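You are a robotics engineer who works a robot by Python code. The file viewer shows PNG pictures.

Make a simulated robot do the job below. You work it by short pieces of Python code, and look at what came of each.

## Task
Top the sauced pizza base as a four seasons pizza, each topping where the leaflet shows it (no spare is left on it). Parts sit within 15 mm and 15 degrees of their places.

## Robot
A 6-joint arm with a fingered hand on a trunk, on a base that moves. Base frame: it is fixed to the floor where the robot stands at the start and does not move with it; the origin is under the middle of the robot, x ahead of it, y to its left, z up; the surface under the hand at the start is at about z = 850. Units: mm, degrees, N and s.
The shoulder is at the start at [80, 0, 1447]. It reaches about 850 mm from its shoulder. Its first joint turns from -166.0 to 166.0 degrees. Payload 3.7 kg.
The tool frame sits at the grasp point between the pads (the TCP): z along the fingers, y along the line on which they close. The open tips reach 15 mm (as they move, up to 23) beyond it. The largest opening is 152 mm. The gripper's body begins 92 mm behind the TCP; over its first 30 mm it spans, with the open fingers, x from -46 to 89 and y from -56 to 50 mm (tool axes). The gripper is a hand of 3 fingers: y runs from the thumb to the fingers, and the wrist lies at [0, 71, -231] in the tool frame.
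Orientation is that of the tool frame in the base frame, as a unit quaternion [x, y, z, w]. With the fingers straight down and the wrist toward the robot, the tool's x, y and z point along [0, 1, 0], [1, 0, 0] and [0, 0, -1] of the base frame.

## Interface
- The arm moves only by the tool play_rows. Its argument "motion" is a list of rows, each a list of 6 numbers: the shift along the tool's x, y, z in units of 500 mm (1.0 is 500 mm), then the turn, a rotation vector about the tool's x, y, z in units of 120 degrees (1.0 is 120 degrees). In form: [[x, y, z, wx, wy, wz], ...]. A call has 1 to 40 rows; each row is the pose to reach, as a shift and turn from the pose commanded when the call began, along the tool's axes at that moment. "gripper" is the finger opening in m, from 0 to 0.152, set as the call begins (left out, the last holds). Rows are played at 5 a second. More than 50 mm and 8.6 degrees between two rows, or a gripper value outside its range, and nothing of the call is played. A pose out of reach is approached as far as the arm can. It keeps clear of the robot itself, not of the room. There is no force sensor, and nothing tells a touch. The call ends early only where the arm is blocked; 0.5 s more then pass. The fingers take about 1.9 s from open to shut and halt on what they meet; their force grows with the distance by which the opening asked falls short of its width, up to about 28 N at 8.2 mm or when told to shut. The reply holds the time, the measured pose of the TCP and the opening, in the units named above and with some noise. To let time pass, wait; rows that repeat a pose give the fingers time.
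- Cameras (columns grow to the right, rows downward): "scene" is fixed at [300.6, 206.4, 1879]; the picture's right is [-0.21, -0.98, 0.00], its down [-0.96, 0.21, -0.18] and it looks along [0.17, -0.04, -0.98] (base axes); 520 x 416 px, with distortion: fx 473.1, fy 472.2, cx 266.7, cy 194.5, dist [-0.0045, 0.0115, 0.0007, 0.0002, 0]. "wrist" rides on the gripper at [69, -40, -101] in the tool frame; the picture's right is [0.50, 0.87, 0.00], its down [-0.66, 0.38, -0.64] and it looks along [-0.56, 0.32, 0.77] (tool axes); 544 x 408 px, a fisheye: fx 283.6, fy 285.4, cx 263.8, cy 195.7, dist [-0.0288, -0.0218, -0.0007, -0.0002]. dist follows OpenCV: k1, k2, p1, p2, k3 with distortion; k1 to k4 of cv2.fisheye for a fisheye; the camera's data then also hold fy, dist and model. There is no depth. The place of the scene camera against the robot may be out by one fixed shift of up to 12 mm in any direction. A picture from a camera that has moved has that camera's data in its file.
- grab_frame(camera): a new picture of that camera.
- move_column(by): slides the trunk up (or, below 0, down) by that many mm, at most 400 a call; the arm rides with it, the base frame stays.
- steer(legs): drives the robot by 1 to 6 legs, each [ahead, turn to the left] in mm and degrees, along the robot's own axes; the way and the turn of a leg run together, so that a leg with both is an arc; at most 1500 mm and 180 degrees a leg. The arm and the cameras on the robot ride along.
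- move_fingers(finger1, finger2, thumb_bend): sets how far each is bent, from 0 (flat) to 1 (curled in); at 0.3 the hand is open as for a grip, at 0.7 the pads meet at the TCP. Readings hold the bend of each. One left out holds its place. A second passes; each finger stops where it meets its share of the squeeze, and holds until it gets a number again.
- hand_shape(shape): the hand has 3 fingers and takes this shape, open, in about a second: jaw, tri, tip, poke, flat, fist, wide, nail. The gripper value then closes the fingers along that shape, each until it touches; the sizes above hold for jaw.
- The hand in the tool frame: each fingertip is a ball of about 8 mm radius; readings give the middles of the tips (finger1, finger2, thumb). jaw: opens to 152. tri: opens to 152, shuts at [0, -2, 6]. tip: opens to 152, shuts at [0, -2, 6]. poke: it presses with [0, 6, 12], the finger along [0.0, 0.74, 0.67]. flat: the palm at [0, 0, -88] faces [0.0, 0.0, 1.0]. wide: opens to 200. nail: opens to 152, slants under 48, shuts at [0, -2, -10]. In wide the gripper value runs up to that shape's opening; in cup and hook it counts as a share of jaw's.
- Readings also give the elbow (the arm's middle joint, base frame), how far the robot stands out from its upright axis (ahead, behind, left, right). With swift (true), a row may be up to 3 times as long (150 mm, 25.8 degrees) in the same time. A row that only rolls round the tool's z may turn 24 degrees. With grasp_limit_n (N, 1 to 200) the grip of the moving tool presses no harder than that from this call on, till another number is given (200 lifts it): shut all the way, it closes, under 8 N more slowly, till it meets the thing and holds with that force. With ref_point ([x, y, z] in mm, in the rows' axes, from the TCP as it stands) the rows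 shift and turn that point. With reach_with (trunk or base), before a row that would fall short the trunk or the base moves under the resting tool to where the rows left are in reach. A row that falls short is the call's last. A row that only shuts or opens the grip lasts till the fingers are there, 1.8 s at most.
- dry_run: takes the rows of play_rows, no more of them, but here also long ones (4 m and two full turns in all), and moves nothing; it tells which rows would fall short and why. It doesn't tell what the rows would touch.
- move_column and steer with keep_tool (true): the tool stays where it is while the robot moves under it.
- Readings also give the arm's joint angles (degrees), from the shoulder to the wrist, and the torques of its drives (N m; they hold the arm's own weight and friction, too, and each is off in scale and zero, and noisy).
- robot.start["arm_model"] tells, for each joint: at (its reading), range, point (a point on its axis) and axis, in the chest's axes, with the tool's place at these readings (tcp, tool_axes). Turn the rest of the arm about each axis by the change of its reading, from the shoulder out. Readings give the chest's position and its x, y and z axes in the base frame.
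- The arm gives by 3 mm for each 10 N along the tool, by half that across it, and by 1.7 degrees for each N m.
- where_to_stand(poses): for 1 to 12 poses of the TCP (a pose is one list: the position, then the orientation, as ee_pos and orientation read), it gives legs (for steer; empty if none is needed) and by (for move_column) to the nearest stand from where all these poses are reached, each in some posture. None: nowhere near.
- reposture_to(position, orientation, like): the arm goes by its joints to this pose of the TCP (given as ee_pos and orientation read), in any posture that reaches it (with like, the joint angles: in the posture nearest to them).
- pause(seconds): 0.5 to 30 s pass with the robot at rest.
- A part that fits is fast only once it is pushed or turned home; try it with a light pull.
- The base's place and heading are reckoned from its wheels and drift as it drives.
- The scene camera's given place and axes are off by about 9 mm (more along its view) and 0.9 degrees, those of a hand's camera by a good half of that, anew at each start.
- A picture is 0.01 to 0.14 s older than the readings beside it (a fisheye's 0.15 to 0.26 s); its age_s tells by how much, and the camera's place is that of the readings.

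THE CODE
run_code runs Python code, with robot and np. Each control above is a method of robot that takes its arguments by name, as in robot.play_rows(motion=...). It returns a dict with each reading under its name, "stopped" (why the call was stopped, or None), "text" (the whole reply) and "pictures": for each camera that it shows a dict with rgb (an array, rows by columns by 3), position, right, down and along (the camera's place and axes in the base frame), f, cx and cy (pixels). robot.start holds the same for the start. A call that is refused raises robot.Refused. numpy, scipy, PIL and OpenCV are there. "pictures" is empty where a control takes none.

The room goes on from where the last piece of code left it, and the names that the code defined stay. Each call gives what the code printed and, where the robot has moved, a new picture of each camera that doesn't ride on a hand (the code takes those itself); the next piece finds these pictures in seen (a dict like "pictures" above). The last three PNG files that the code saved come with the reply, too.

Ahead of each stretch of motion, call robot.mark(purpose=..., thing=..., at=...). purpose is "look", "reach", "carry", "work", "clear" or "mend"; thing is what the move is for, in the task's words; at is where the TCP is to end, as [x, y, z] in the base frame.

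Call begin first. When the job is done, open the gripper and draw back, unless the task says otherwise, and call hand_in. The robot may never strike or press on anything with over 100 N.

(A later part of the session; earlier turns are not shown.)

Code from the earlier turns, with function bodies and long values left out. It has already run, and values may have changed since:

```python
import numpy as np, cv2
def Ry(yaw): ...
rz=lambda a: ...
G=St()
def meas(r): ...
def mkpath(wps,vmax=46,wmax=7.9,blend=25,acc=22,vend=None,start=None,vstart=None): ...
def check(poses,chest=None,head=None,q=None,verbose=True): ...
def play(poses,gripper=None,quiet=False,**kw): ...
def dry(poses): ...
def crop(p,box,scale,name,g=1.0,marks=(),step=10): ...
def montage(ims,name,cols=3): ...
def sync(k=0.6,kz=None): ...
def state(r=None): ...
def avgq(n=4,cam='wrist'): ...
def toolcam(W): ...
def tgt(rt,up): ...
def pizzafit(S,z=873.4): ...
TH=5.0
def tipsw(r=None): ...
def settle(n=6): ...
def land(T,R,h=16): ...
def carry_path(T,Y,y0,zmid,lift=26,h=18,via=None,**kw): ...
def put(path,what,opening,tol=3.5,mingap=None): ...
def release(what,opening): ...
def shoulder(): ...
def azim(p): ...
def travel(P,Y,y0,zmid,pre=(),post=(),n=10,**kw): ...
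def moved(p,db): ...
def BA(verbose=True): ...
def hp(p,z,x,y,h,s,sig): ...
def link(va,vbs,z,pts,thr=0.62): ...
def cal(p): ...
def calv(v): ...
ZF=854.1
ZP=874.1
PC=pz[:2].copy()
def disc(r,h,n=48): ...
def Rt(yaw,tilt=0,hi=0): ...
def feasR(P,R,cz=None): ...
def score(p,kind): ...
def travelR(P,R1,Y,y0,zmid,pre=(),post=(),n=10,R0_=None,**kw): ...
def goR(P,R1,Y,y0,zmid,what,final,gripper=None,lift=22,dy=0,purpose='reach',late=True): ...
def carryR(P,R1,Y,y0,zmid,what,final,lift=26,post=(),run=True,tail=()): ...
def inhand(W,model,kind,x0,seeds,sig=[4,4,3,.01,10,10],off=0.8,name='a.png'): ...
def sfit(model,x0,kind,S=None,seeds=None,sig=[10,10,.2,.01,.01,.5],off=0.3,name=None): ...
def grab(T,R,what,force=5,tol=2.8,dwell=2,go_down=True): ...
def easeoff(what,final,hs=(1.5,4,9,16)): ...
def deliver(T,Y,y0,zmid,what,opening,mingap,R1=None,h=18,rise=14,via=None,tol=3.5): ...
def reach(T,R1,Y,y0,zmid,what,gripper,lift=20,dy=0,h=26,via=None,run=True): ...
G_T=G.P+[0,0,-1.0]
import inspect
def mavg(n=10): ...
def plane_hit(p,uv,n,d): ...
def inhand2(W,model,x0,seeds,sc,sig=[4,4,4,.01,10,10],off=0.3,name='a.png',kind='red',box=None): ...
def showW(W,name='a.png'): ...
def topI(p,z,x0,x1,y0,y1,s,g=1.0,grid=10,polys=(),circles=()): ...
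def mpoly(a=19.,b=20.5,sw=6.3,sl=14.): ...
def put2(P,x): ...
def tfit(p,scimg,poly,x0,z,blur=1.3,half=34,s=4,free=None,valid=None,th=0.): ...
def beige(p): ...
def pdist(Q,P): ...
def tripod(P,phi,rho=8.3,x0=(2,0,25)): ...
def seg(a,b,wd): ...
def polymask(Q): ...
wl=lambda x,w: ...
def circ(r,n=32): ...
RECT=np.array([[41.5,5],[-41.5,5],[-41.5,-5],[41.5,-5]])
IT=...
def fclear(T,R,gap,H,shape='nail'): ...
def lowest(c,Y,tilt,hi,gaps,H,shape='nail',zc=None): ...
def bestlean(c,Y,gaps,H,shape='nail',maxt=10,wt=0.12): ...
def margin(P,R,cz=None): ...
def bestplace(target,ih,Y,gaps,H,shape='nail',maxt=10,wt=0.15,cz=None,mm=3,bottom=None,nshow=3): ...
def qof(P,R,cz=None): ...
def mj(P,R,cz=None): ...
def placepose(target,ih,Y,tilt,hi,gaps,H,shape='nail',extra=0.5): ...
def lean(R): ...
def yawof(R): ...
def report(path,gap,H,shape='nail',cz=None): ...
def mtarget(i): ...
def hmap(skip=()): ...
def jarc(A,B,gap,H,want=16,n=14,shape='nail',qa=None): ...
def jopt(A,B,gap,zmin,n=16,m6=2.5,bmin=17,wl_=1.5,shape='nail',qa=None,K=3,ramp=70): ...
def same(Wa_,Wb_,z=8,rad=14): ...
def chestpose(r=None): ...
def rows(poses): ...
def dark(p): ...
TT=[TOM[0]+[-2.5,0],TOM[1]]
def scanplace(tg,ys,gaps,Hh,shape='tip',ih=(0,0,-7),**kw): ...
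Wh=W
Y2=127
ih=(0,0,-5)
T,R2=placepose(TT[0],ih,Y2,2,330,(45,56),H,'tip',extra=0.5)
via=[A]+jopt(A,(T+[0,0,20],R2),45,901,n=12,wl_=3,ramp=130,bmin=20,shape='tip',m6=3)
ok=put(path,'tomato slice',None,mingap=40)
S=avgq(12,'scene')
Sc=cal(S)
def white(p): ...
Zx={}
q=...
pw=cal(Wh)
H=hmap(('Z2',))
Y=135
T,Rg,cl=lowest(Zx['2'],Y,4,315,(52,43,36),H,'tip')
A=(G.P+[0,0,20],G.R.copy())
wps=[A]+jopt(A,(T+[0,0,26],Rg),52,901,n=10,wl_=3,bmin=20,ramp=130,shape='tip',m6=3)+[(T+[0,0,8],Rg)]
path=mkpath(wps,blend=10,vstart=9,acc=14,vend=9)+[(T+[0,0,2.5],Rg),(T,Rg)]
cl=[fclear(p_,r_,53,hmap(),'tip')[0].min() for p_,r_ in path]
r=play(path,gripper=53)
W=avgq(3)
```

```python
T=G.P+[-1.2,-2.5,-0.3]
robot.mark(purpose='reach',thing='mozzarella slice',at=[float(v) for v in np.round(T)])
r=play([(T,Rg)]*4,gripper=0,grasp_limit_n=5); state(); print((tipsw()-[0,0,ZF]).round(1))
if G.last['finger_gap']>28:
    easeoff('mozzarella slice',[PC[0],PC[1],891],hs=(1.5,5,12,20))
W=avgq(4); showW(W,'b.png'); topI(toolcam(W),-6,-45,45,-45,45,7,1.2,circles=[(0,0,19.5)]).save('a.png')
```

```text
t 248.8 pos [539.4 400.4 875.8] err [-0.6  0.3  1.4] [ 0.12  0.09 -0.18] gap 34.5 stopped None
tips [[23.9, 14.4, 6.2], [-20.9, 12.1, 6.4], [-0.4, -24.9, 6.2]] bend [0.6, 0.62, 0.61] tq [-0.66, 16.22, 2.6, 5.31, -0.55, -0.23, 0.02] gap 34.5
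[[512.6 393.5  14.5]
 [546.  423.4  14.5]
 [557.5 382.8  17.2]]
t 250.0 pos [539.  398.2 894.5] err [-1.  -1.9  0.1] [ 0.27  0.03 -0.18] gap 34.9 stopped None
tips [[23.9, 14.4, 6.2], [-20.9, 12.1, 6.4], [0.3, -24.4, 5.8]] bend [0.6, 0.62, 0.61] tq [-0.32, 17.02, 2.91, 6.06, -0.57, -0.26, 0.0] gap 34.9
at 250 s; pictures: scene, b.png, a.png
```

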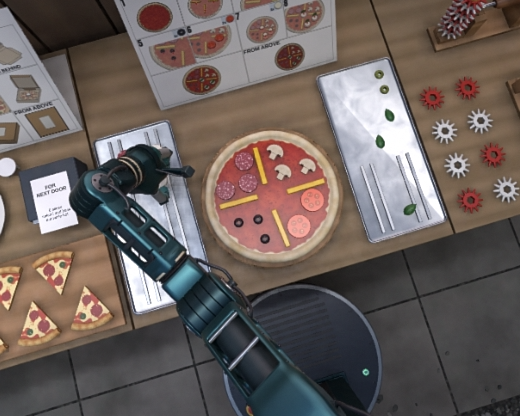

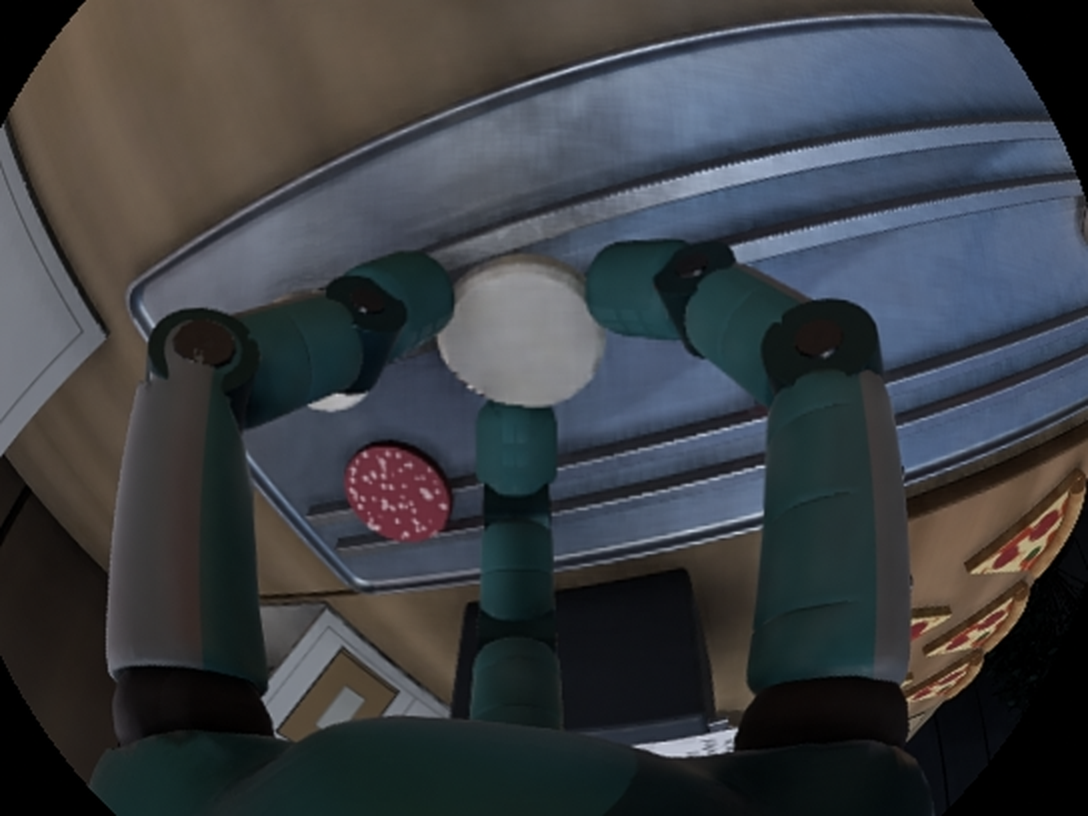

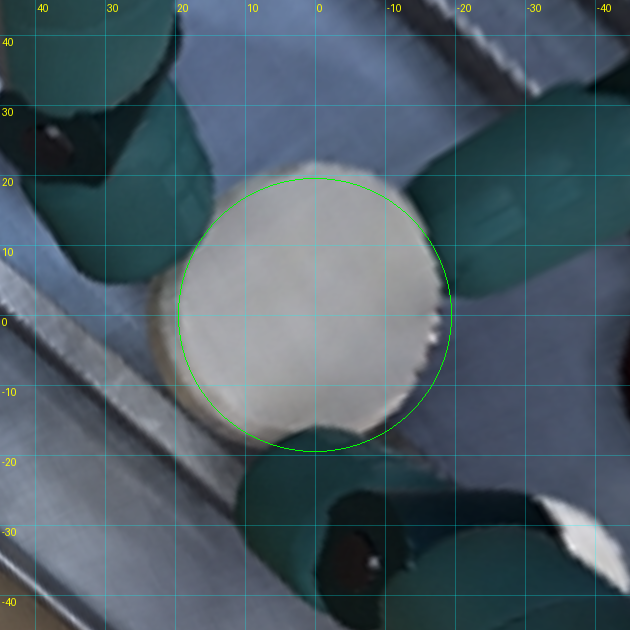

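```python
del IT['Z2']; H=hmap(); sync(0.6,0.4); Wh=W; ih=(1.3,1.3,-10); C0=np.array(PC[:2])
scanplace(C0,(135,140,145,150),(35,45),H,ih=ih)
Y2=142; T,R2=placepose(C0,ih,Y2,3,200,(35,45),H,'tip',extra=1.0); print(feasR(T,R2))
A=(G.P+[0,0,14],G.R.copy())
via=[A]+jopt(A,(T+[0,0,20],R2),35,901,n=12,wl_=3,ramp=130,bmin=20,shape='tip',m6=3)
path=mkpath(via+[(T+[0,0,7],R2)],blend=12,vstart=12,acc=16,vend=9)+[(T+[0,0,2],R2),(T,R2)]
assert check(path); cl=[fclear(p_,r_,35,H,'tip')[0].min() for p_,r_ in path]; print(np.round(cl)); assert min(cl[:-3])>10
assert 'every row' in dry(path)['text']
ok=put(path,'mozzarella slice',None,mingap=28)
W=avgq(3); q=same(Wh,W,z=-6,rad=21); print('same',q); showW(W,'b.png')
if ok and G.last['finger_gap']>31:
    release('mozzarella slice',46); W=avgq(4)
topI(cal(W),ZP+8,397,517,108,228,7,1.2,circles=[(*C0,19.5)]).save('a.png')
```

```text
yaw 135 lean 4 220 T [459.5 168.8 892.3] cl [0.3 1.4 0. ] margin 18.0
  yaw 140 lean 2 280 T [458.9 168.9 891.2] cl [0.  1.  0.2] margin 22.0
  yaw 145 lean 2 340 T [458.6 168.8 891. ] cl [1.1 0.  0.1] margin 25.0
  yaw 150 lean 4 60 T [458.6 168.2 891.8] cl [0.8 0.  0.5] margin 22.0
T [459.5 168.8 894. ] cl [6.1 4.  1. ]
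 20(J6)
n 11 q end [  -3.   15.    0.  108.  -28.  -95. -145.] min [ -29.   15.    0.   63.  -43. -101. -146.] max [  -3.   41.    0.  110.  -28.  -94. -107.]
[31. 42. 48. 26. 28. 24. 21. 20. 11.  6.  4.]
every row is in reach
fingertips at the last pose, as now bent (base frame): [[434.0, 159.0, 890.0], [463.0, 193.0, 888.0], [479.0, 154.0, 888.0]]
n 11 q end [  -3.   15.    0.  108.  -28.  -95. -145.] min [ -29.   15.    0.   63.  -43. -101. -146.] max [  -3.   41.    0.  110.  -28.  -94. -107.]
t 252.6 pos [457.6 167.1 895.4] err [-1.9 -1.7  1.4] [ 0.03  0.01 -0.15] gap 35.4 stopped None
tips [[23.9, 14.4, 6.2], [-20.9, 12.1, 6.4], [0.3, -24.4, 5.8]] bend [0.6, 0.62, 0.61] tq [-0.1, 10.47, 2.86, 5.27, -0.01, -0.08, 0.06] gap 35.4
same 0.8490717191806019
t 253.8 pos [457.5 167.1 895.4] err [-2.  -1.7  1.4] [ 0.03  0.01 -0.15] gap 43.5 stopped None
tips [[26.7, 16.6, 5.7], [-24.7, 15.6, 5.8], [-0.2, -28.7, 6.3]]
at 254 s; pictures: scene, b.png, a.png
```

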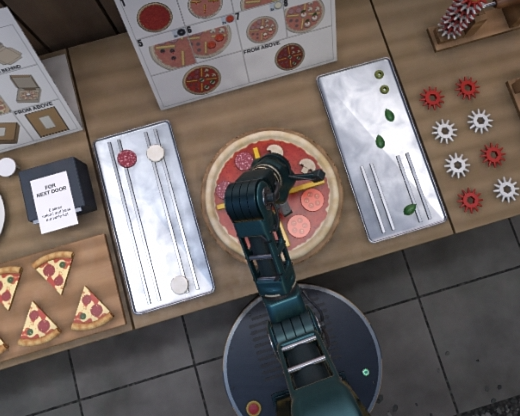

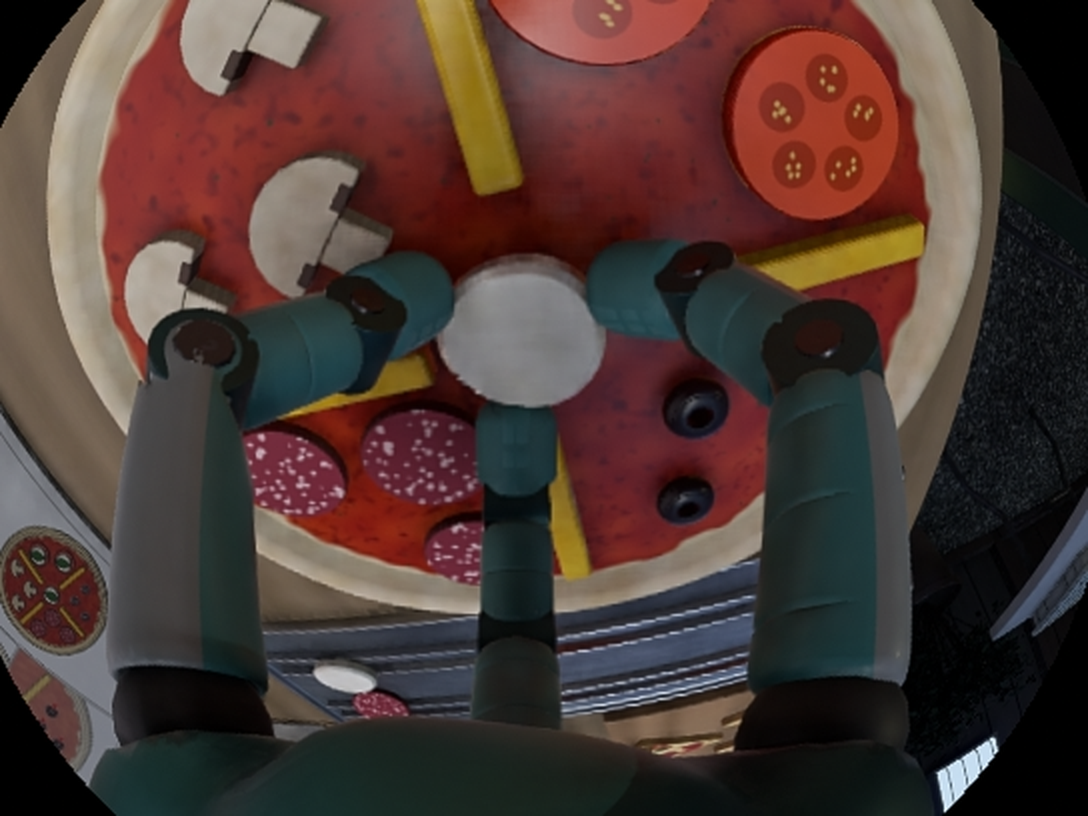

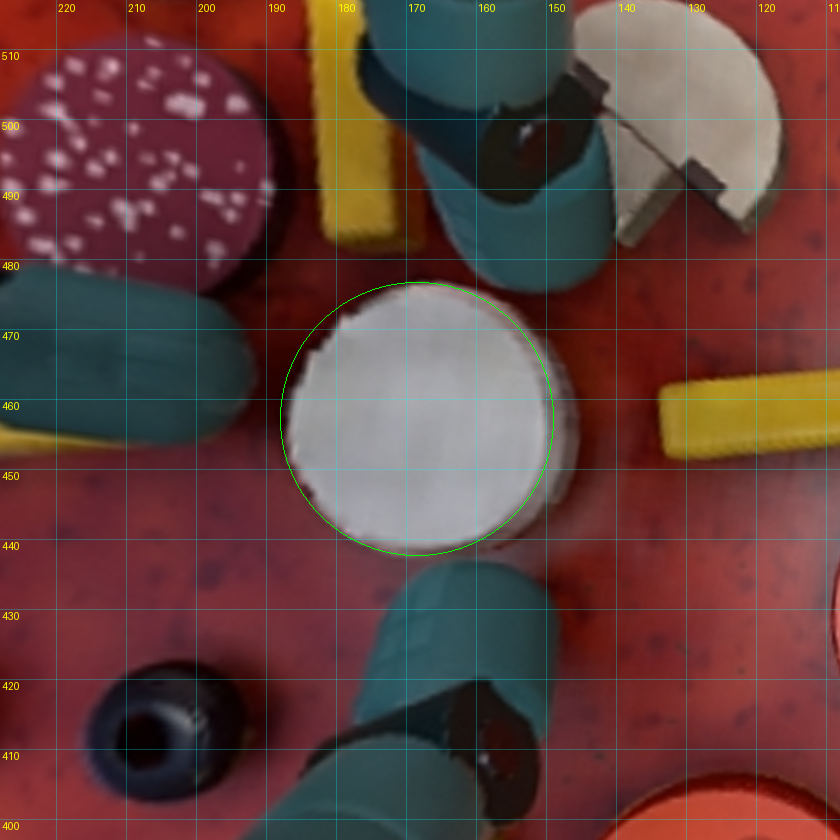

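```python
IT['z0']=(circ(19.5),(457,168,0),ZP+8); IT['sf']=(RECT,(526,179.5,4),ZP+7)
Zx['1']=np.array([602.8,400.5]); IT['Z1']=(circ(19.5),(*Zx['1'],0),ZF+14.5)
sync(0.6,0.6); H=hmap(('Z1',)); Y=183; Rg=Ry(Y); T=np.r_[Zx['1'],ZF+12.6+6.3]; print(np.min([fclear(T,Rg,g,H,'tip')[0] for g in (53,44,35)],0))
A=(G.P+[0,0,20],G.R.copy())
wps=[A]+jopt(A,(T+[0,0,26],Rg),52,901,n=10,wl_=3,bmin=20,ramp=130,shape='tip',m6=3)+[(T+[0,0,8],Rg)]
path=mkpath(wps,blend=10,vstart=12,acc=14,vend=9)+[(T+[0,0,2.5],Rg),(T,Rg)]
assert check(path); cl=[fclear(p_,r_,53,hmap(),'tip')[0].min() for p_,r_ in path]; print(np.round(cl)); assert min(cl[1:-3])>9 and cl[0]>3
assert 'every row' in dry(path)['text']
robot.mark(purpose='reach',thing='mozzarella slice',at=[float(v) for v in np.round(T)])
r=play(path,gripper=53); state(); print((tipsw()-[0,0,ZF]).round(1))
W=avgq(3); showW(W,'b.png'); topI(toolcam(W),ZF+14.5-meas(r)[0][2],-45,45,-45,45,7,1.2,circles=[(0,0,19.5)]).save('a.png')
```

```text
[1.07484924 3.80118016 1.25129722]
n 13 q end [ -20.   45.    0.   50.  -17.  -59. -153.] min [ -20.   16.    0.   50.  -28.  -98. -155.] max [  -2.   45.    0.  109.  -16.  -59. -146.]
[ 9. 21. 25. 27. 28. 27. 49. 38. 27. 17.  9.  4.  1.]
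every row is in reach
fingertips at the last pose, as now bent (base frame): [[591.0, 374.0, 866.0], [588.0, 427.0, 866.0], [633.0, 404.0, 867.0]]
t 256.8 pos [606.  402.7 871.9] err [ 3.2  2.2 -1.1] [0.08 0.08 0.24] gap 52.7 stopped None
tips [[29.5, 16.9, 5.5], [-29.3, 16.3, 6.2], [0.2, -35.5, 5.9]] bend [0.56, 0.56, 0.56] tq [-0.36, 17.28, 2.83, 6.55, -0.11, 0.03, 0.03] gap 52.7
[[590.8 372.3  12.3]
 [588.1 431.   11.7]
 [641.4 404.5  11.9]]
at 257 s; pictures: scene, b.png, a.png
```

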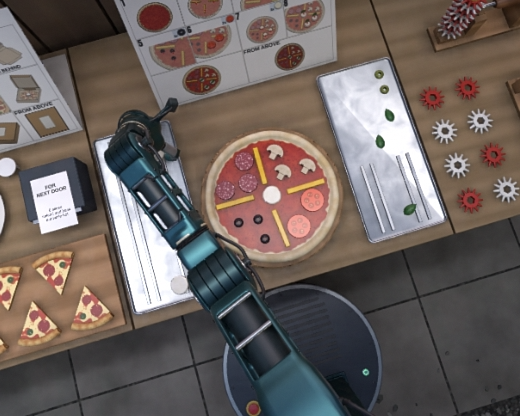

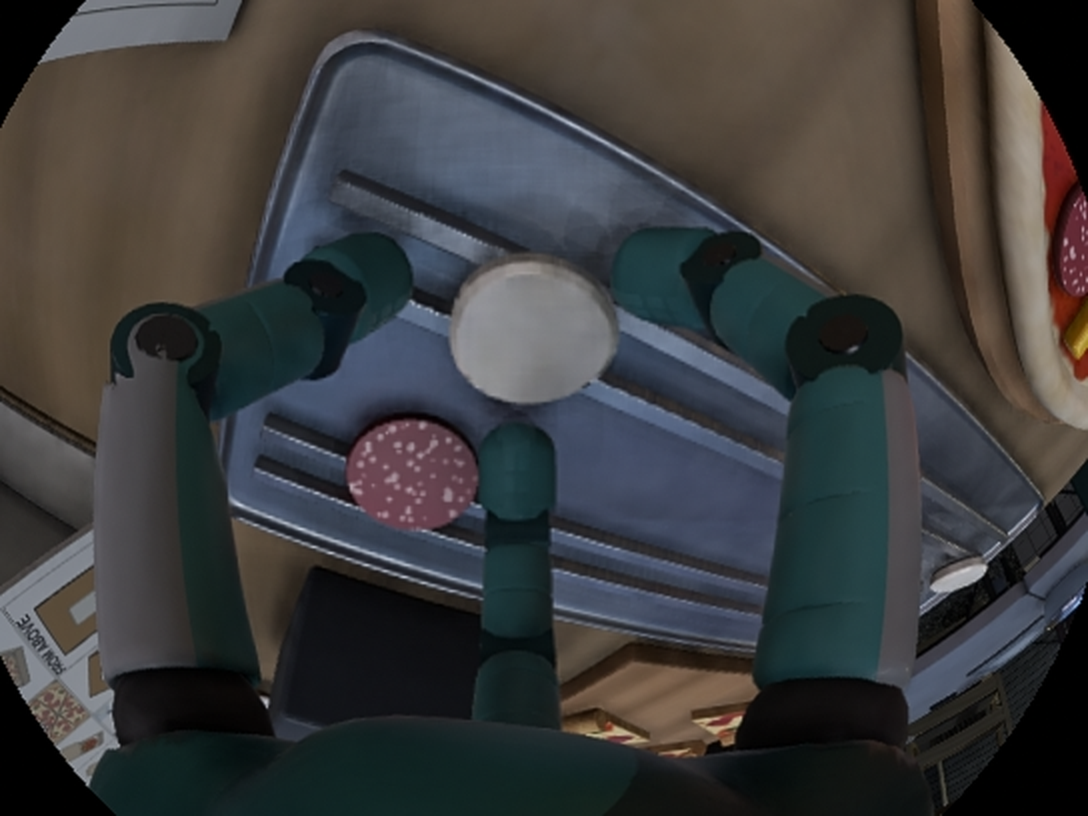

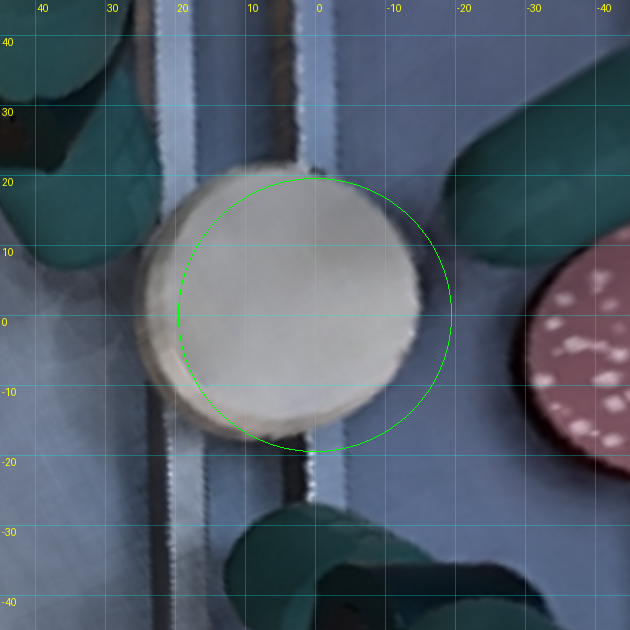

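```python
T=G.P+rz(Y)@np.array([2.0,2.2,0.2])
robot.mark(purpose='reach',thing='mozzarella slice',at=[float(v) for v in np.round(T)])
r=play([(T,Rg)]*4,gripper=0,grasp_limit_n=5); state(); print((tipsw()-[0,0,ZF]).round(1))
if G.last['finger_gap']>28:
    easeoff('mozzarella slice',[428,85,897],hs=(1.5,5,12,20))
W=avgq(4); showW(W,'b.png'); topI(toolcam(W),-4,-45,45,-45,45,7,1.2,circles=[(0,0,19.5)]).save('a.png')
S=avgq(12,'scene'); Sc=cal(S)
def pizzaview(Sc,name,z=ZP+7,g=1.0,s=5):
    polys=[put2(np.r_[P_,P_[:1]],np.array(x,float)) for k,(P_,x,z_) in IT.items() if z_>ZP]
    topI(Sc,z,325,590,35,300,s,g,grid=20,polys=polys).save(name)
pizzaview(Sc,'c.png')
```

```text
t 258.1 pos [601.6 399.8 872.5] err [ 0.7  1.6 -0.7] [0.08 0.08 0.24] gap 36.5 stopped None
tips [[23.2, 14.2, 6.4], [-21.9, 13.4, 4.5], [0.6, -24.8, 5.7]] bend [0.6, 0.61, 0.61] tq [-0.29, 17.97, 2.68, 6.35, -0.13, 0.21, 0.08] gap 36.5
[[588.7 375.8  12. ]
 [587.  420.9  14. ]
 [626.4 400.6  12.7]]
t 259.3 pos [602.7 398.4 892.4] err [ 1.8  0.2 -0.8] [ 0.08 -0.08  0.24] gap 36.5 stopped None
tips [[24.4, 14.2, 6.4], [-22.3, 13.2, 5.4], [0.6, -24.8, 5.7]] bend [0.6, 0.61, 0.61] tq [-0.31, 18.7, 3.23, 5.96, -0.12, 0.11, 0.03] gap 36.5
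at 259 s; pictures: scene, b.png, a.png, c.png
```

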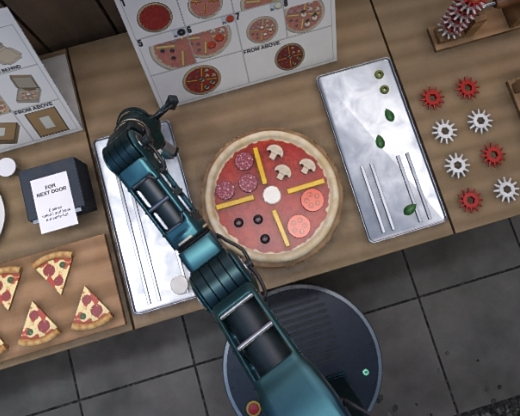

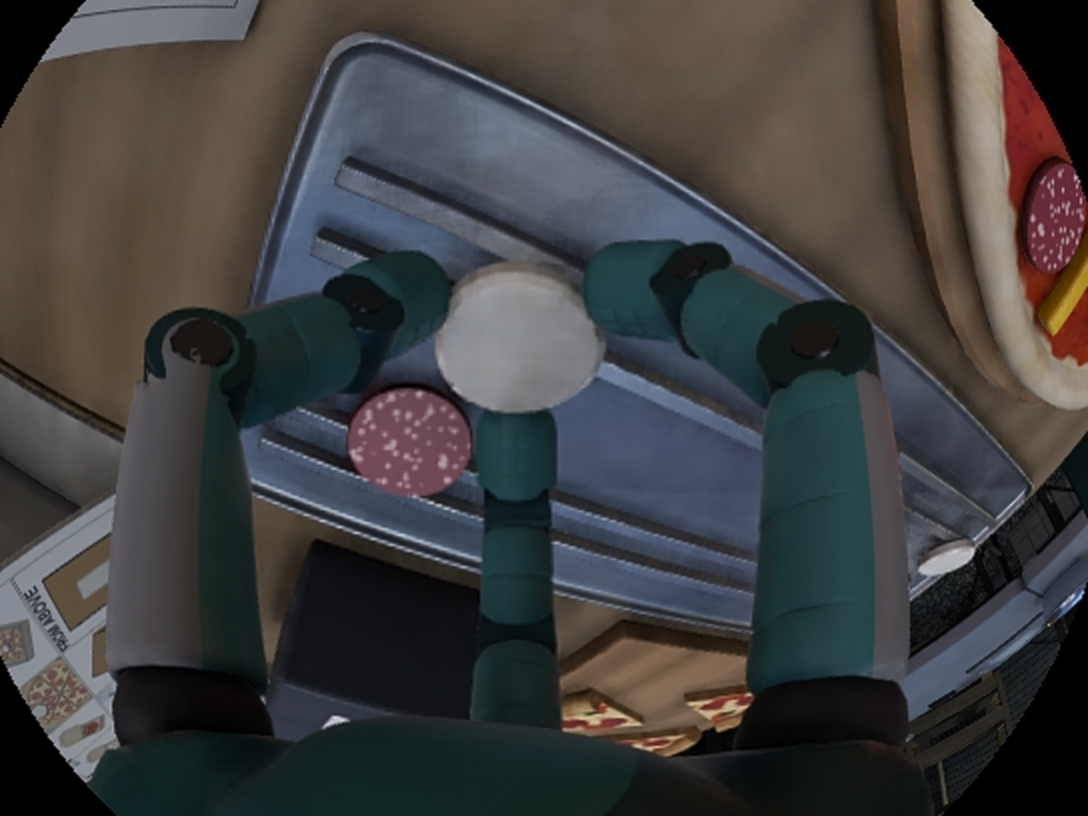

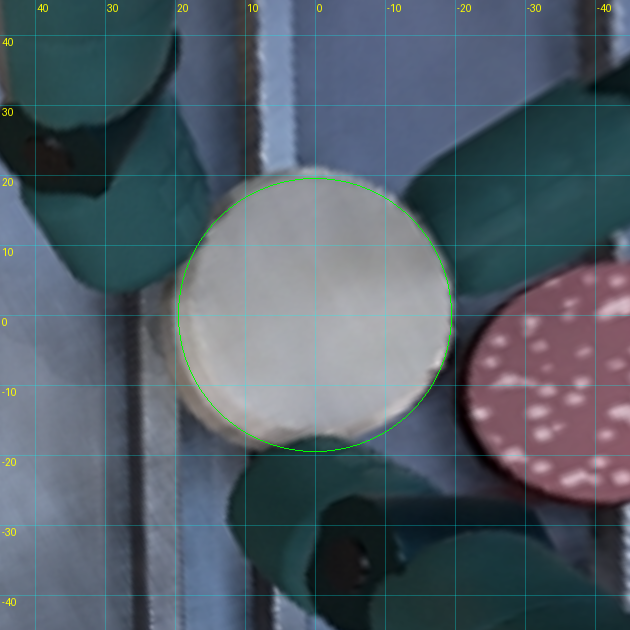

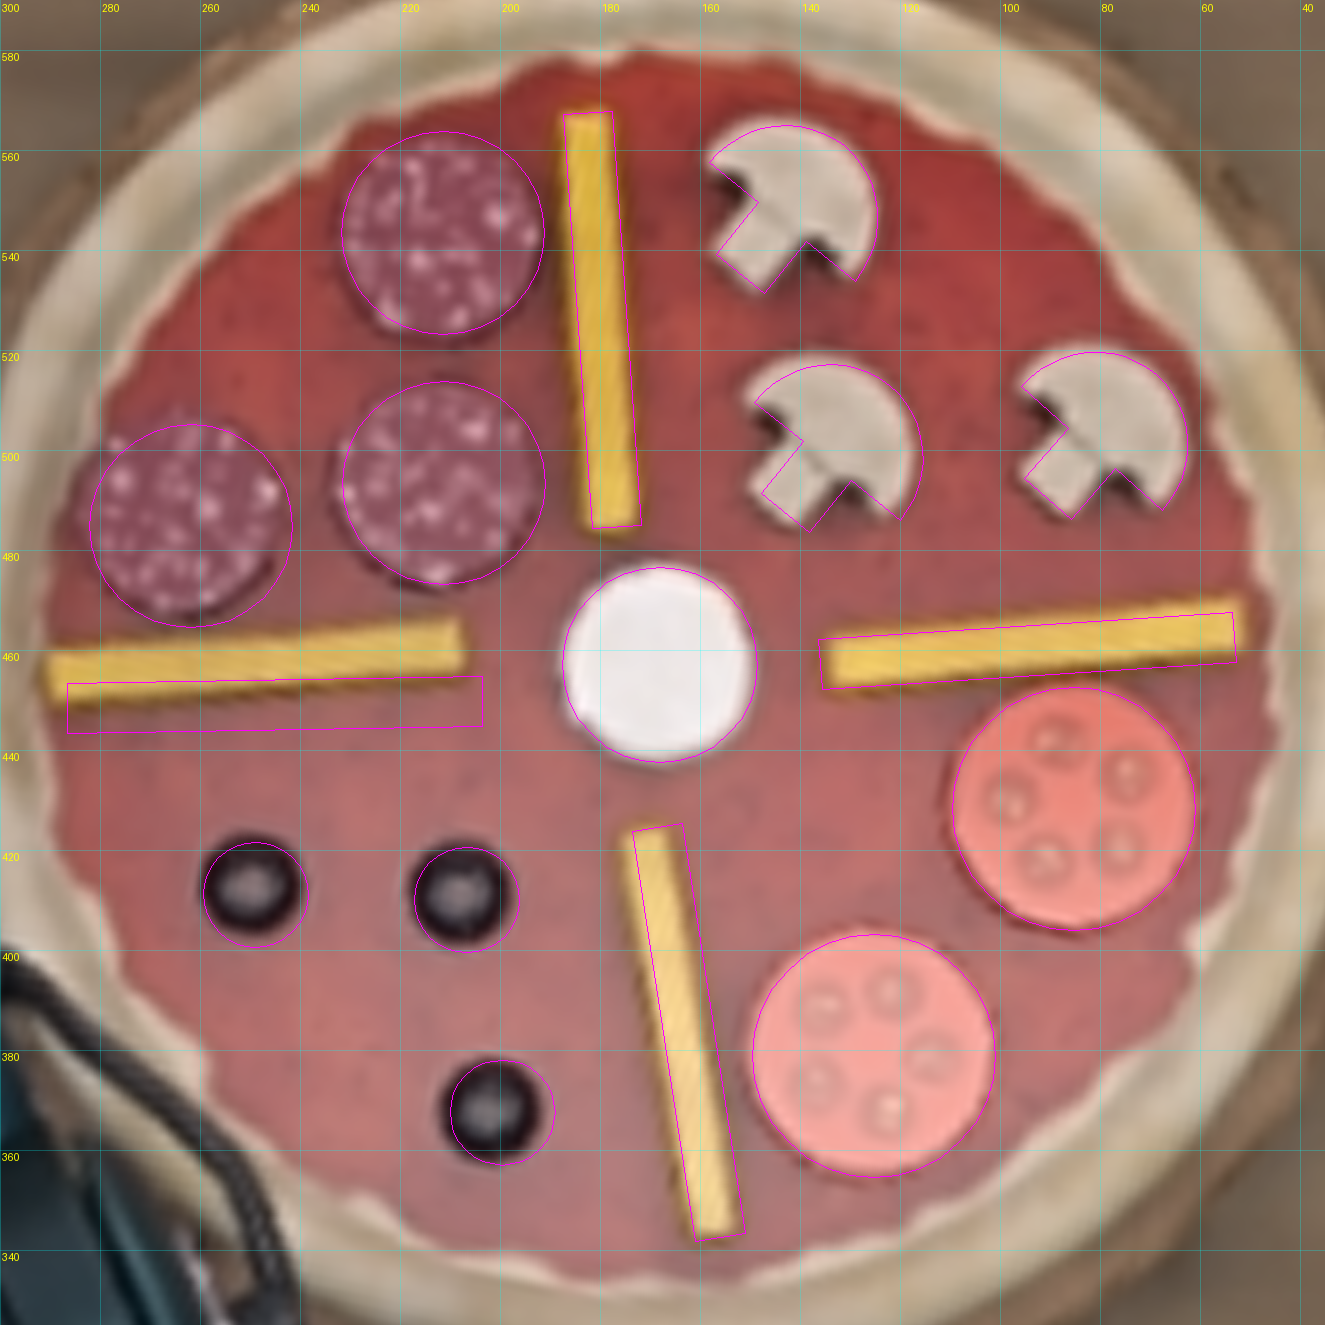

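```python
IT['sl']=(RECT,(457.5,248,94.5),ZP+7)
del IT['Z1']; H=hmap(); sync(0.6,0.4); Wh=W; ih=(1,0.5,-9); tg=np.array([428.,84.5])
Y2=130; T,R2=placepose(tg,ih,Y2,0,0,(36,46),H,'tip',extra=1.0); print(feasR(T,R2))
A=(G.P+[0,0,14],G.R.copy())
via=[A]+jopt(A,(T+[0,0,20],R2),36,902,n=12,wl_=3,ramp=130,bmin=20,shape='tip',m6=3)
path=mkpath(via+[(T+[0,0,7],R2)],blend=12,vstart=12,acc=16,vend=9)+[(T+[0,0,2],R2),(T,R2)]
assert check(path); cl=[fclear(p_,r_,36,H,'tip')[0].min() for p_,r_ in path]; print(np.round(cl)); assert min(cl[:-3])>10
assert 'every row' in dry(path)['text']
ok=put(path,'mozzarella slice',None,mingap=28)
if ok and G.last['finger_gap']>31:
    release('mozzarella slice',46)
W=avgq(6); showW(W,'b.png')
topI(cal(W),ZP+14,378,478,35,135,7,1.2,circles=[(*tg,19.5)]).save('a.png')
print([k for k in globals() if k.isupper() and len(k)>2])
```

```text
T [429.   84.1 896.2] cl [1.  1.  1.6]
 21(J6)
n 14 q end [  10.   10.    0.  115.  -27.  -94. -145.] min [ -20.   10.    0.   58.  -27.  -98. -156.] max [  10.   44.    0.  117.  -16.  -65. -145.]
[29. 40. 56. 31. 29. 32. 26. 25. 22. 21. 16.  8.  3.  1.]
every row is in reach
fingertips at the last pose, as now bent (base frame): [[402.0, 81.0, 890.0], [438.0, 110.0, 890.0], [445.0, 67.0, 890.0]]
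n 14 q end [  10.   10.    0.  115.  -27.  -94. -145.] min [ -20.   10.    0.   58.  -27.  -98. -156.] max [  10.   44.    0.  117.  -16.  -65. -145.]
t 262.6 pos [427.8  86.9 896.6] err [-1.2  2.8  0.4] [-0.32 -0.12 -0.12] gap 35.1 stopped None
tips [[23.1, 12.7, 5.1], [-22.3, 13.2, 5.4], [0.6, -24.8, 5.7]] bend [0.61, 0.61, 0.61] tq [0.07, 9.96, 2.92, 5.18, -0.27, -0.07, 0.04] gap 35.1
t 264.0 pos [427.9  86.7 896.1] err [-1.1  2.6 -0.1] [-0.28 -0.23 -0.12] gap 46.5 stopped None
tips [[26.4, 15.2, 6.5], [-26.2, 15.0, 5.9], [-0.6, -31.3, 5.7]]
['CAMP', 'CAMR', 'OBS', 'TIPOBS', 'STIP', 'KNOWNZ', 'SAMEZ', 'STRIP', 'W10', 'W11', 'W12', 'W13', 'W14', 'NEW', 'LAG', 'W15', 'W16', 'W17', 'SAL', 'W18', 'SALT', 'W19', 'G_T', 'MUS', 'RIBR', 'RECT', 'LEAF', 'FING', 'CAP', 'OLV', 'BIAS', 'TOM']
at 264 s; pictures: scene, b.png, a.png
```

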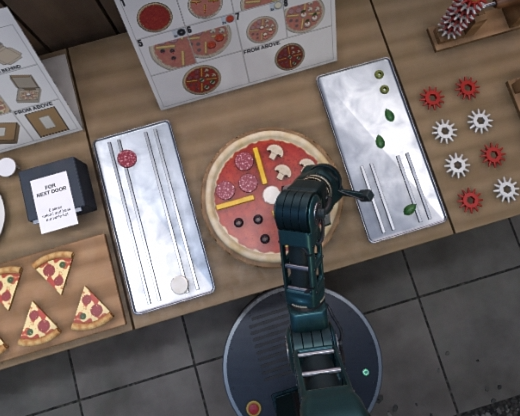

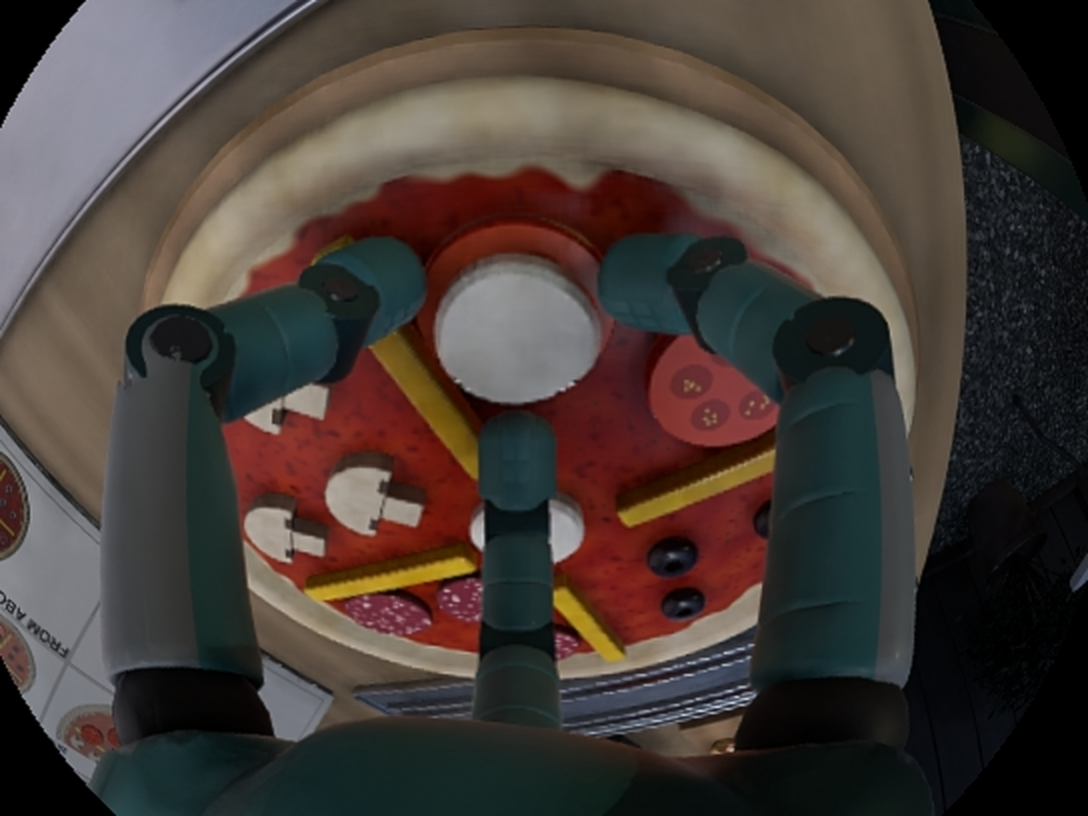

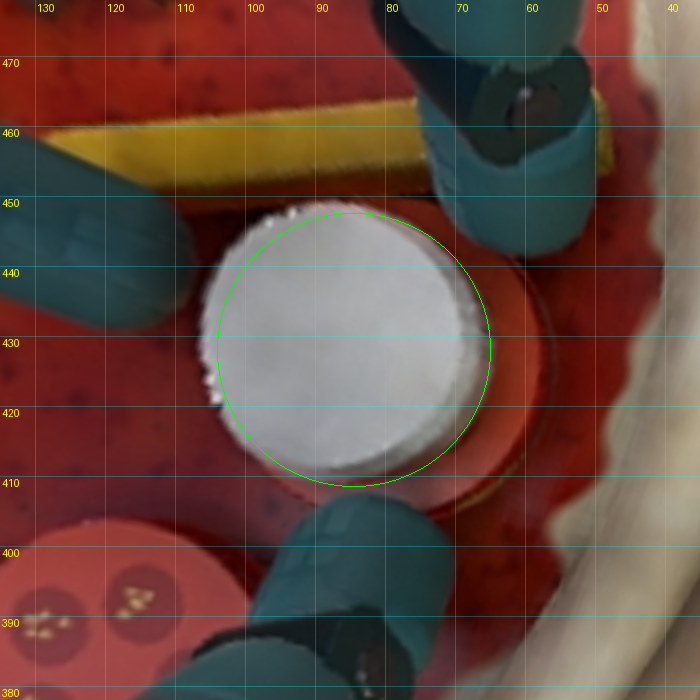

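```python
import os,glob
print(sorted(glob.glob('*.png'))); print(G_T)
S=avgq(12,'scene'); Sc2=cal(S)
for k in ('sl','sf','sr','sn'):
    x,q=tfit(Sc,np.clip(score(Sc,'yellow'),-0.05,0.1),lambda L,w_:np.array([[L/2,w_/2],[-L/2,w_/2],[-L/2,-w_/2],[L/2,-w_/2]]),[*IT[k][1],83,10],ZP+6,half=55); print(k,x.round(1),round(q,3))
print(pizzafit(Sc,ZP),PC,TH)
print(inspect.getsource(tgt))
import linecache
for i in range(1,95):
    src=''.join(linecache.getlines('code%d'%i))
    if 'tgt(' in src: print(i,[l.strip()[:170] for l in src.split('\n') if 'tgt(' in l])
```

```text
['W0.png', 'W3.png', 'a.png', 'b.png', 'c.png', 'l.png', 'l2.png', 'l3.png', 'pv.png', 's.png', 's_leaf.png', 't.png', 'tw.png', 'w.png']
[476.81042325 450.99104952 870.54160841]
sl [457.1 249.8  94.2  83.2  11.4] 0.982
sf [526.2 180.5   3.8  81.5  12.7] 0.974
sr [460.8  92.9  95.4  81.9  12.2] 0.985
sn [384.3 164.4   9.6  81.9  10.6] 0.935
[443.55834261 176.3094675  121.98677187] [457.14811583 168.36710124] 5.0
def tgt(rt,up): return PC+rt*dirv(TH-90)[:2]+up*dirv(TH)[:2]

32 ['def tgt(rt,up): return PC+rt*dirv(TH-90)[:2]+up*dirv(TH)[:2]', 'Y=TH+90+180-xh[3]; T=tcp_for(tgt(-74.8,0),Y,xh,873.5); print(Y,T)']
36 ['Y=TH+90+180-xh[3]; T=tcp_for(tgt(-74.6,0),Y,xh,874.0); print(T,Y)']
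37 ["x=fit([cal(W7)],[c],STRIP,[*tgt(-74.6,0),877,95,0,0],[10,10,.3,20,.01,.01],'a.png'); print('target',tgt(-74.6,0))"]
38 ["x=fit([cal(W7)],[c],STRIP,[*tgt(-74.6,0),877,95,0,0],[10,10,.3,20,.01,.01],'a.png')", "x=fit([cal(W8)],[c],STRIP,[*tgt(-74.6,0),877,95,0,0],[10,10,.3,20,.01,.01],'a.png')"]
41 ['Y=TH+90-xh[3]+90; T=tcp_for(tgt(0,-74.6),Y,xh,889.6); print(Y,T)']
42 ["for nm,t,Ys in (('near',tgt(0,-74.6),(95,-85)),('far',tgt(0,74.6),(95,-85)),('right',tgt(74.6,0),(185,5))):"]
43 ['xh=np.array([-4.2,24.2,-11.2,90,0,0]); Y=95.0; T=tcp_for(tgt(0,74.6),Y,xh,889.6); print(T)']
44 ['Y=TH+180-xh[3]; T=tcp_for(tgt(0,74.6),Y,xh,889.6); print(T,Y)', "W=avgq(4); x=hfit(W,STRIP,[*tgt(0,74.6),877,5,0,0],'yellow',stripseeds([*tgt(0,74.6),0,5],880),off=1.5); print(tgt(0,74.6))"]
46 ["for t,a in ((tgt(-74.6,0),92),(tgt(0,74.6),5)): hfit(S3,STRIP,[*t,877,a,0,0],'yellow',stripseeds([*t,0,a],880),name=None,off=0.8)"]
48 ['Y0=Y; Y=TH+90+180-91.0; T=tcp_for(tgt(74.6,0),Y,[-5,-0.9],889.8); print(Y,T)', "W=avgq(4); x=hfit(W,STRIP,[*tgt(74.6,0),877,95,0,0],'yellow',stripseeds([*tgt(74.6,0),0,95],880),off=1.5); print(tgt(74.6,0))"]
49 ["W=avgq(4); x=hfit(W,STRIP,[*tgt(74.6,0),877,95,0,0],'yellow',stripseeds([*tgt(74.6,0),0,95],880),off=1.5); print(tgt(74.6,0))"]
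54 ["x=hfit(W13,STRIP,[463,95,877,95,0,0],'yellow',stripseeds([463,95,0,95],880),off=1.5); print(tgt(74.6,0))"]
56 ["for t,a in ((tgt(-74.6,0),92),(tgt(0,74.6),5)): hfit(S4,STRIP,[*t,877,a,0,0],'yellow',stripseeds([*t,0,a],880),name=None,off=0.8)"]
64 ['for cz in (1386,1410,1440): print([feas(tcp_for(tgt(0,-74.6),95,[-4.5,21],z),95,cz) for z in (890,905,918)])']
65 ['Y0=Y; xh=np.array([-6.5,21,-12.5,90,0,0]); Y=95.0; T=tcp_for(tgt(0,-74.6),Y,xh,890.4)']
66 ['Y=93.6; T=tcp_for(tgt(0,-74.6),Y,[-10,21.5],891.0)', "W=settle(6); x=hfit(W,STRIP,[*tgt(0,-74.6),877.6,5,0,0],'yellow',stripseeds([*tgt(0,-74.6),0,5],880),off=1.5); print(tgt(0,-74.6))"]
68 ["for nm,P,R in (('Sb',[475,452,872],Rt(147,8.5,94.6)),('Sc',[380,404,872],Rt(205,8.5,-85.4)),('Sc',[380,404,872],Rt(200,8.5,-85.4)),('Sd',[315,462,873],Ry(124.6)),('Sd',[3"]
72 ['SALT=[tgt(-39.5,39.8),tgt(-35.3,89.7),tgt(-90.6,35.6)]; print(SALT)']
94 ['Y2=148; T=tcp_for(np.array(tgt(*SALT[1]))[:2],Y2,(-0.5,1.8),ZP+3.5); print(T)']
at 264 s; pictures: none, as the robot has not moved
```

```python
IT['z1']=(circ(19.5),(429.5,87,0),ZP+14); IT['sn']=(RECT,(384,163.5,9.4),ZP+7); IT['sr']=(RECT,(460.5,93,95),ZP+7)
topI(Sc2,ZF+12,270,350,360,440,9,0.9,circles=[(310.5,399.5,19.5)]).save('a.png')
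Zx['3']=np.array([310.3,399.0]); H=hmap(('Z3',))
for Yv in (190,197,204,210):
    tilt,hi,Tt,cl=bestlean(Zx['3'],Yv,(52,44,36),H,shape='tip',maxt=10,wt=0.02)
    Rr=Rt(Yv,tilt,hi); tp=fclear(Tt,Rr,36,H,'tip')[1]
    top_=[12.2+19.5*np.cos(np.radians(Yv+a-274.6))*0.21 for a in (60,-60,180)]
    print(Yv,'lean',tilt,hi,Tt.round(1),'tip h',(tp[:,2]-ZF).round(1),'edge top',np.round(top_,1),feasR(Tt,Rr),qof(Tt,Rr).round())
print('t1'); scanplace(np.array([378.8,125.]),range(105,160,10),(36,46),hmap(),ih=(0,0,-9))
```

```text
190 lean 6 260 [310.4 399.6 872.2] tip h [14.5 10.  10.9] edge top [15.9  8.9 11.8]  21(J6) [ -47.    6.    0.  116.  -28.  -94. -149.]
197 lean 6 240 [310.6 399.6 872.7] tip h [14.9 11.7 10.3] edge top [16.1  9.2 11.3]  16(J7) [ -44.    6.    0.  117.  -21.  -93. -156.]
204 lean 6 220 [310.8 399.4 873.3] tip h [14.9 13.6 10.3] edge top [16.2  9.5 10.8]  10(J7) [ -41.    5.    0.  118.  -14.  -91. -162.]
210 lean 6 220 [310.8 399.4 873.6] tip h [15.  14.1 10.5] edge top [16.3  9.9 10.4]   4(J7) [ -40.    5.    0.  119.   -9.  -90. -168.]
t1
  yaw 105 lean 0 0 T [378.8 125.  895.1] cl [0.  0.1 0. ] margin 3.0
  yaw 115 lean 0 0 T [378.8 125.  895. ] cl [0.1 0.1 0. ] margin 9.0
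  yaw 125 lean 0 0 T [378.8 125.  895. ] cl [0.1 0.  0.1] margin 13.0
  yaw 135 lean 0 0 T [378.8 125.  895.4] cl [0.4 0.  0.4] margin 18.0
  yaw 145 lean 0 0 T [378.8 125.  895.9] cl [1. 0. 1.] margin 19.0
  yaw 155 lean 2 100 T [378.9 124.7 895.4] cl [0.2 0.4 0. ] margin 9.0
at 264 s; pictures: a.png
```

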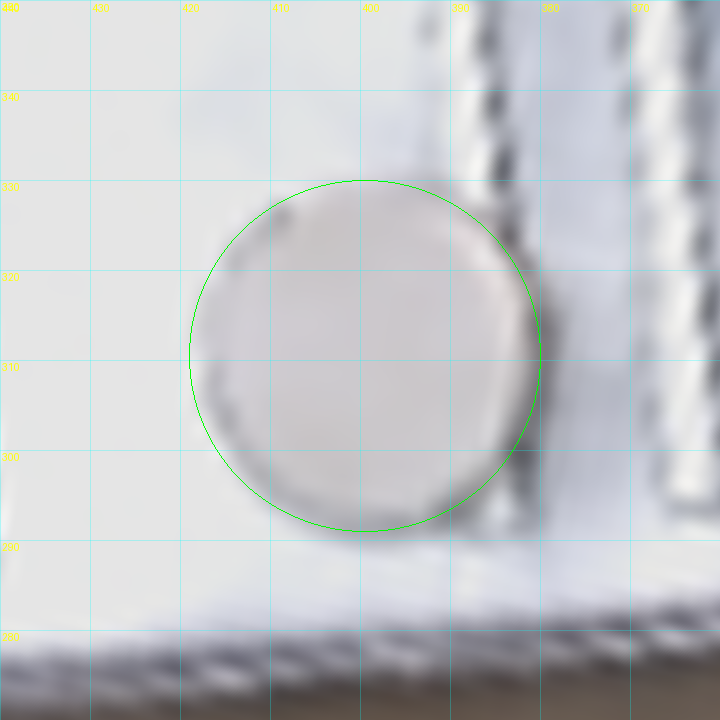

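```python
sync(0.6,0.6); Y=190; c=np.array([309.6,398.6])
T,Rg,cl=lowest(Zx['3'],Y,6,260,(52,44,36),H,'tip'); T[:2]+=c-Zx['3']; T[2]+=0.2
A=(G.P+[0,0,20],G.R.copy())
wps=[A]+jopt(A,(T+[0,0,26],Rg),52,903,n=10,wl_=2,bmin=20,ramp=130,shape='tip',m6=3)+[(T+[0,0,8],Rg)]
path=mkpath(wps,blend=10,vstart=12,acc=14,vend=9)+[(T+[0,0,2.5],Rg),(T,Rg)]
assert check(path); cl=[fclear(p_,r_,52,hmap(),'tip')[0].min() for p_,r_ in path]; print(np.round(cl)); assert min(cl[1:-3])>9 and cl[0]>3
assert 'every row' in dry(path)['text']
robot.mark(purpose='reach',thing='mozzarella slice',at=[float(v) for v in np.round(T)])
r=play(path,gripper=52); state(); print((tipsw()-[0,0,ZF]).round(1))
W=avgq(3); showW(W,'b.png'); topI(toolcam(W),ZF+12-meas(r)[0][2],-45,45,-45,45,7,1.2,circles=[(0,0,19.5)]).save('a.png')
```

```text
n 14 q end [ -47.    6.    0.  116.  -28.  -94. -149.] min [ -47.    4.    0.  116.  -29. -104. -151.] max [  10.   11.    0.  130.  -28.  -94. -146.]
[17. 14. 23. 25. 23. 26. 33. 38. 25. 23. 17.  8.  3.  0.]
every row is in reach
fingertips at the last pose, as now bent (base frame): [[300.0, 370.0, 870.0], [291.0, 422.0, 864.0], [341.0, 404.0, 865.0]]
t 267.0 pos [309.3 398.5 873.3] err [-0.4 -0.7  0.9] [-0.19 -0.1   0.16] gap 52.8 stopped None
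tips [[29.6, 16.7, 6.1], [-30.2, 17.3, 6.1], [-0.3, -33.7, 6.1]] bend [0.56, 0.56, 0.56] tq [-0.31, 8.6, 3.0, 5.23, -0.26, -0.09, 0.03] gap 52.8
[[298.  366.   16.7]
 [286.8 424.4  10.7]
 [342.3 404.   11.9]]
at 267 s; pictures: scene, b.png, a.png
```

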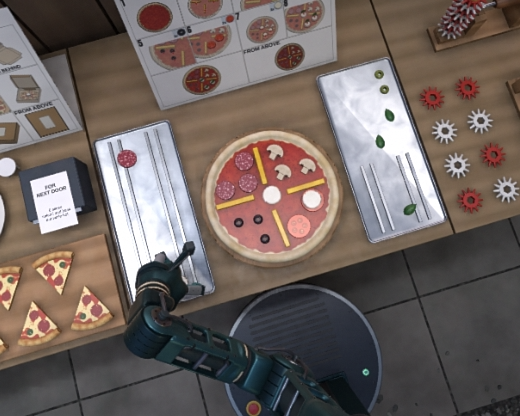

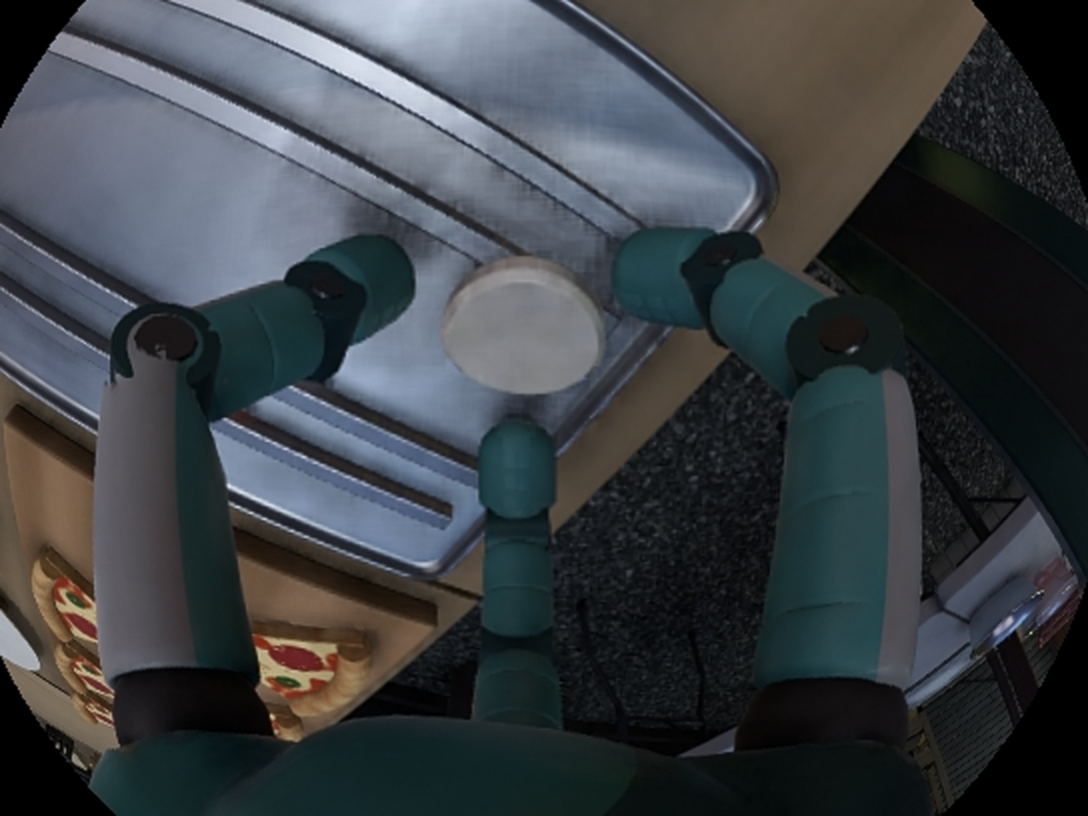

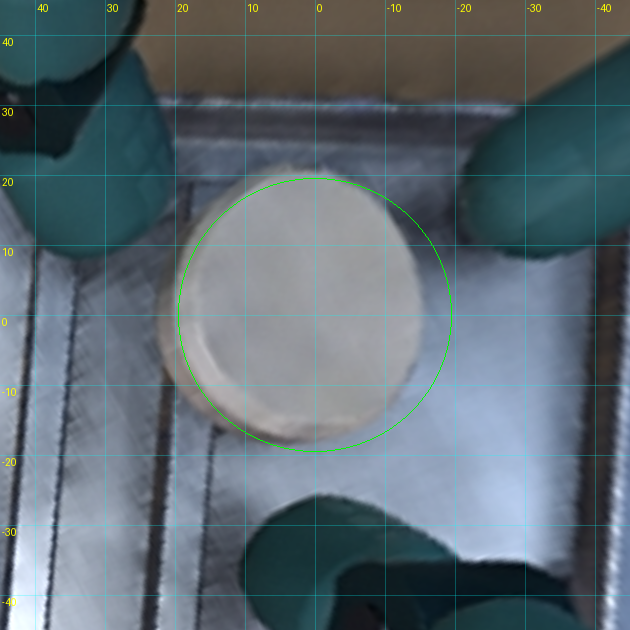

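```python
T=G.P+rz(Y)@np.array([0.5,0.5,-1.2])
robot.mark(purpose='reach',thing='mozzarella slice',at=[float(v) for v in np.round(T)])
r=play([(T,Rg)]*4,gripper=0,grasp_limit_n=5); state(); print((tipsw()-[0,0,ZF]).round(1))
if G.last['finger_gap']>28:
    easeoff('mozzarella slice',[379,125,897],hs=(1.5,5,12,20))
W=avgq(4); showW(W,'b.png'); topI(toolcam(W),-5,-45,45,-45,45,7,1.2,circles=[(0,0,19.5)]).save('a.png')
```

```text
t 268.3 pos [309.9 400.  871.8] err [0.6 1.3 0.6] [-0.21  0.06  0.15] gap 37.7 stopped None
tips [[24.8, 14.1, 6.8], [-21.4, 12.8, 6.3], [0.1, -26.9, 5.9]] bend [0.59, 0.61, 0.6] tq [0.54, 8.16, 2.73, 5.44, -0.09, 0.24, 0.07] gap 37.7
[[300.3 372.5  14. ]
 [293.4 418.    9.7]
 [336.3 404.   10.8]]
t 269.5 pos [309.8 399.7 890.9] err [ 0.5  1.  -0.3] [-0.12 -0.02  0.08] gap 36.5 stopped None
tips [[23.5, 13.9, 5.8], [-21.5, 12.2, 7.1], [0.9, -25.8, 6.1]] bend [0.6, 0.62, 0.6] tq [-0.14, 9.8, 3.09, 5.99, -0.3, -0.05, -0.03] gap 36.5
at 270 s; pictures: scene, b.png, a.png
```

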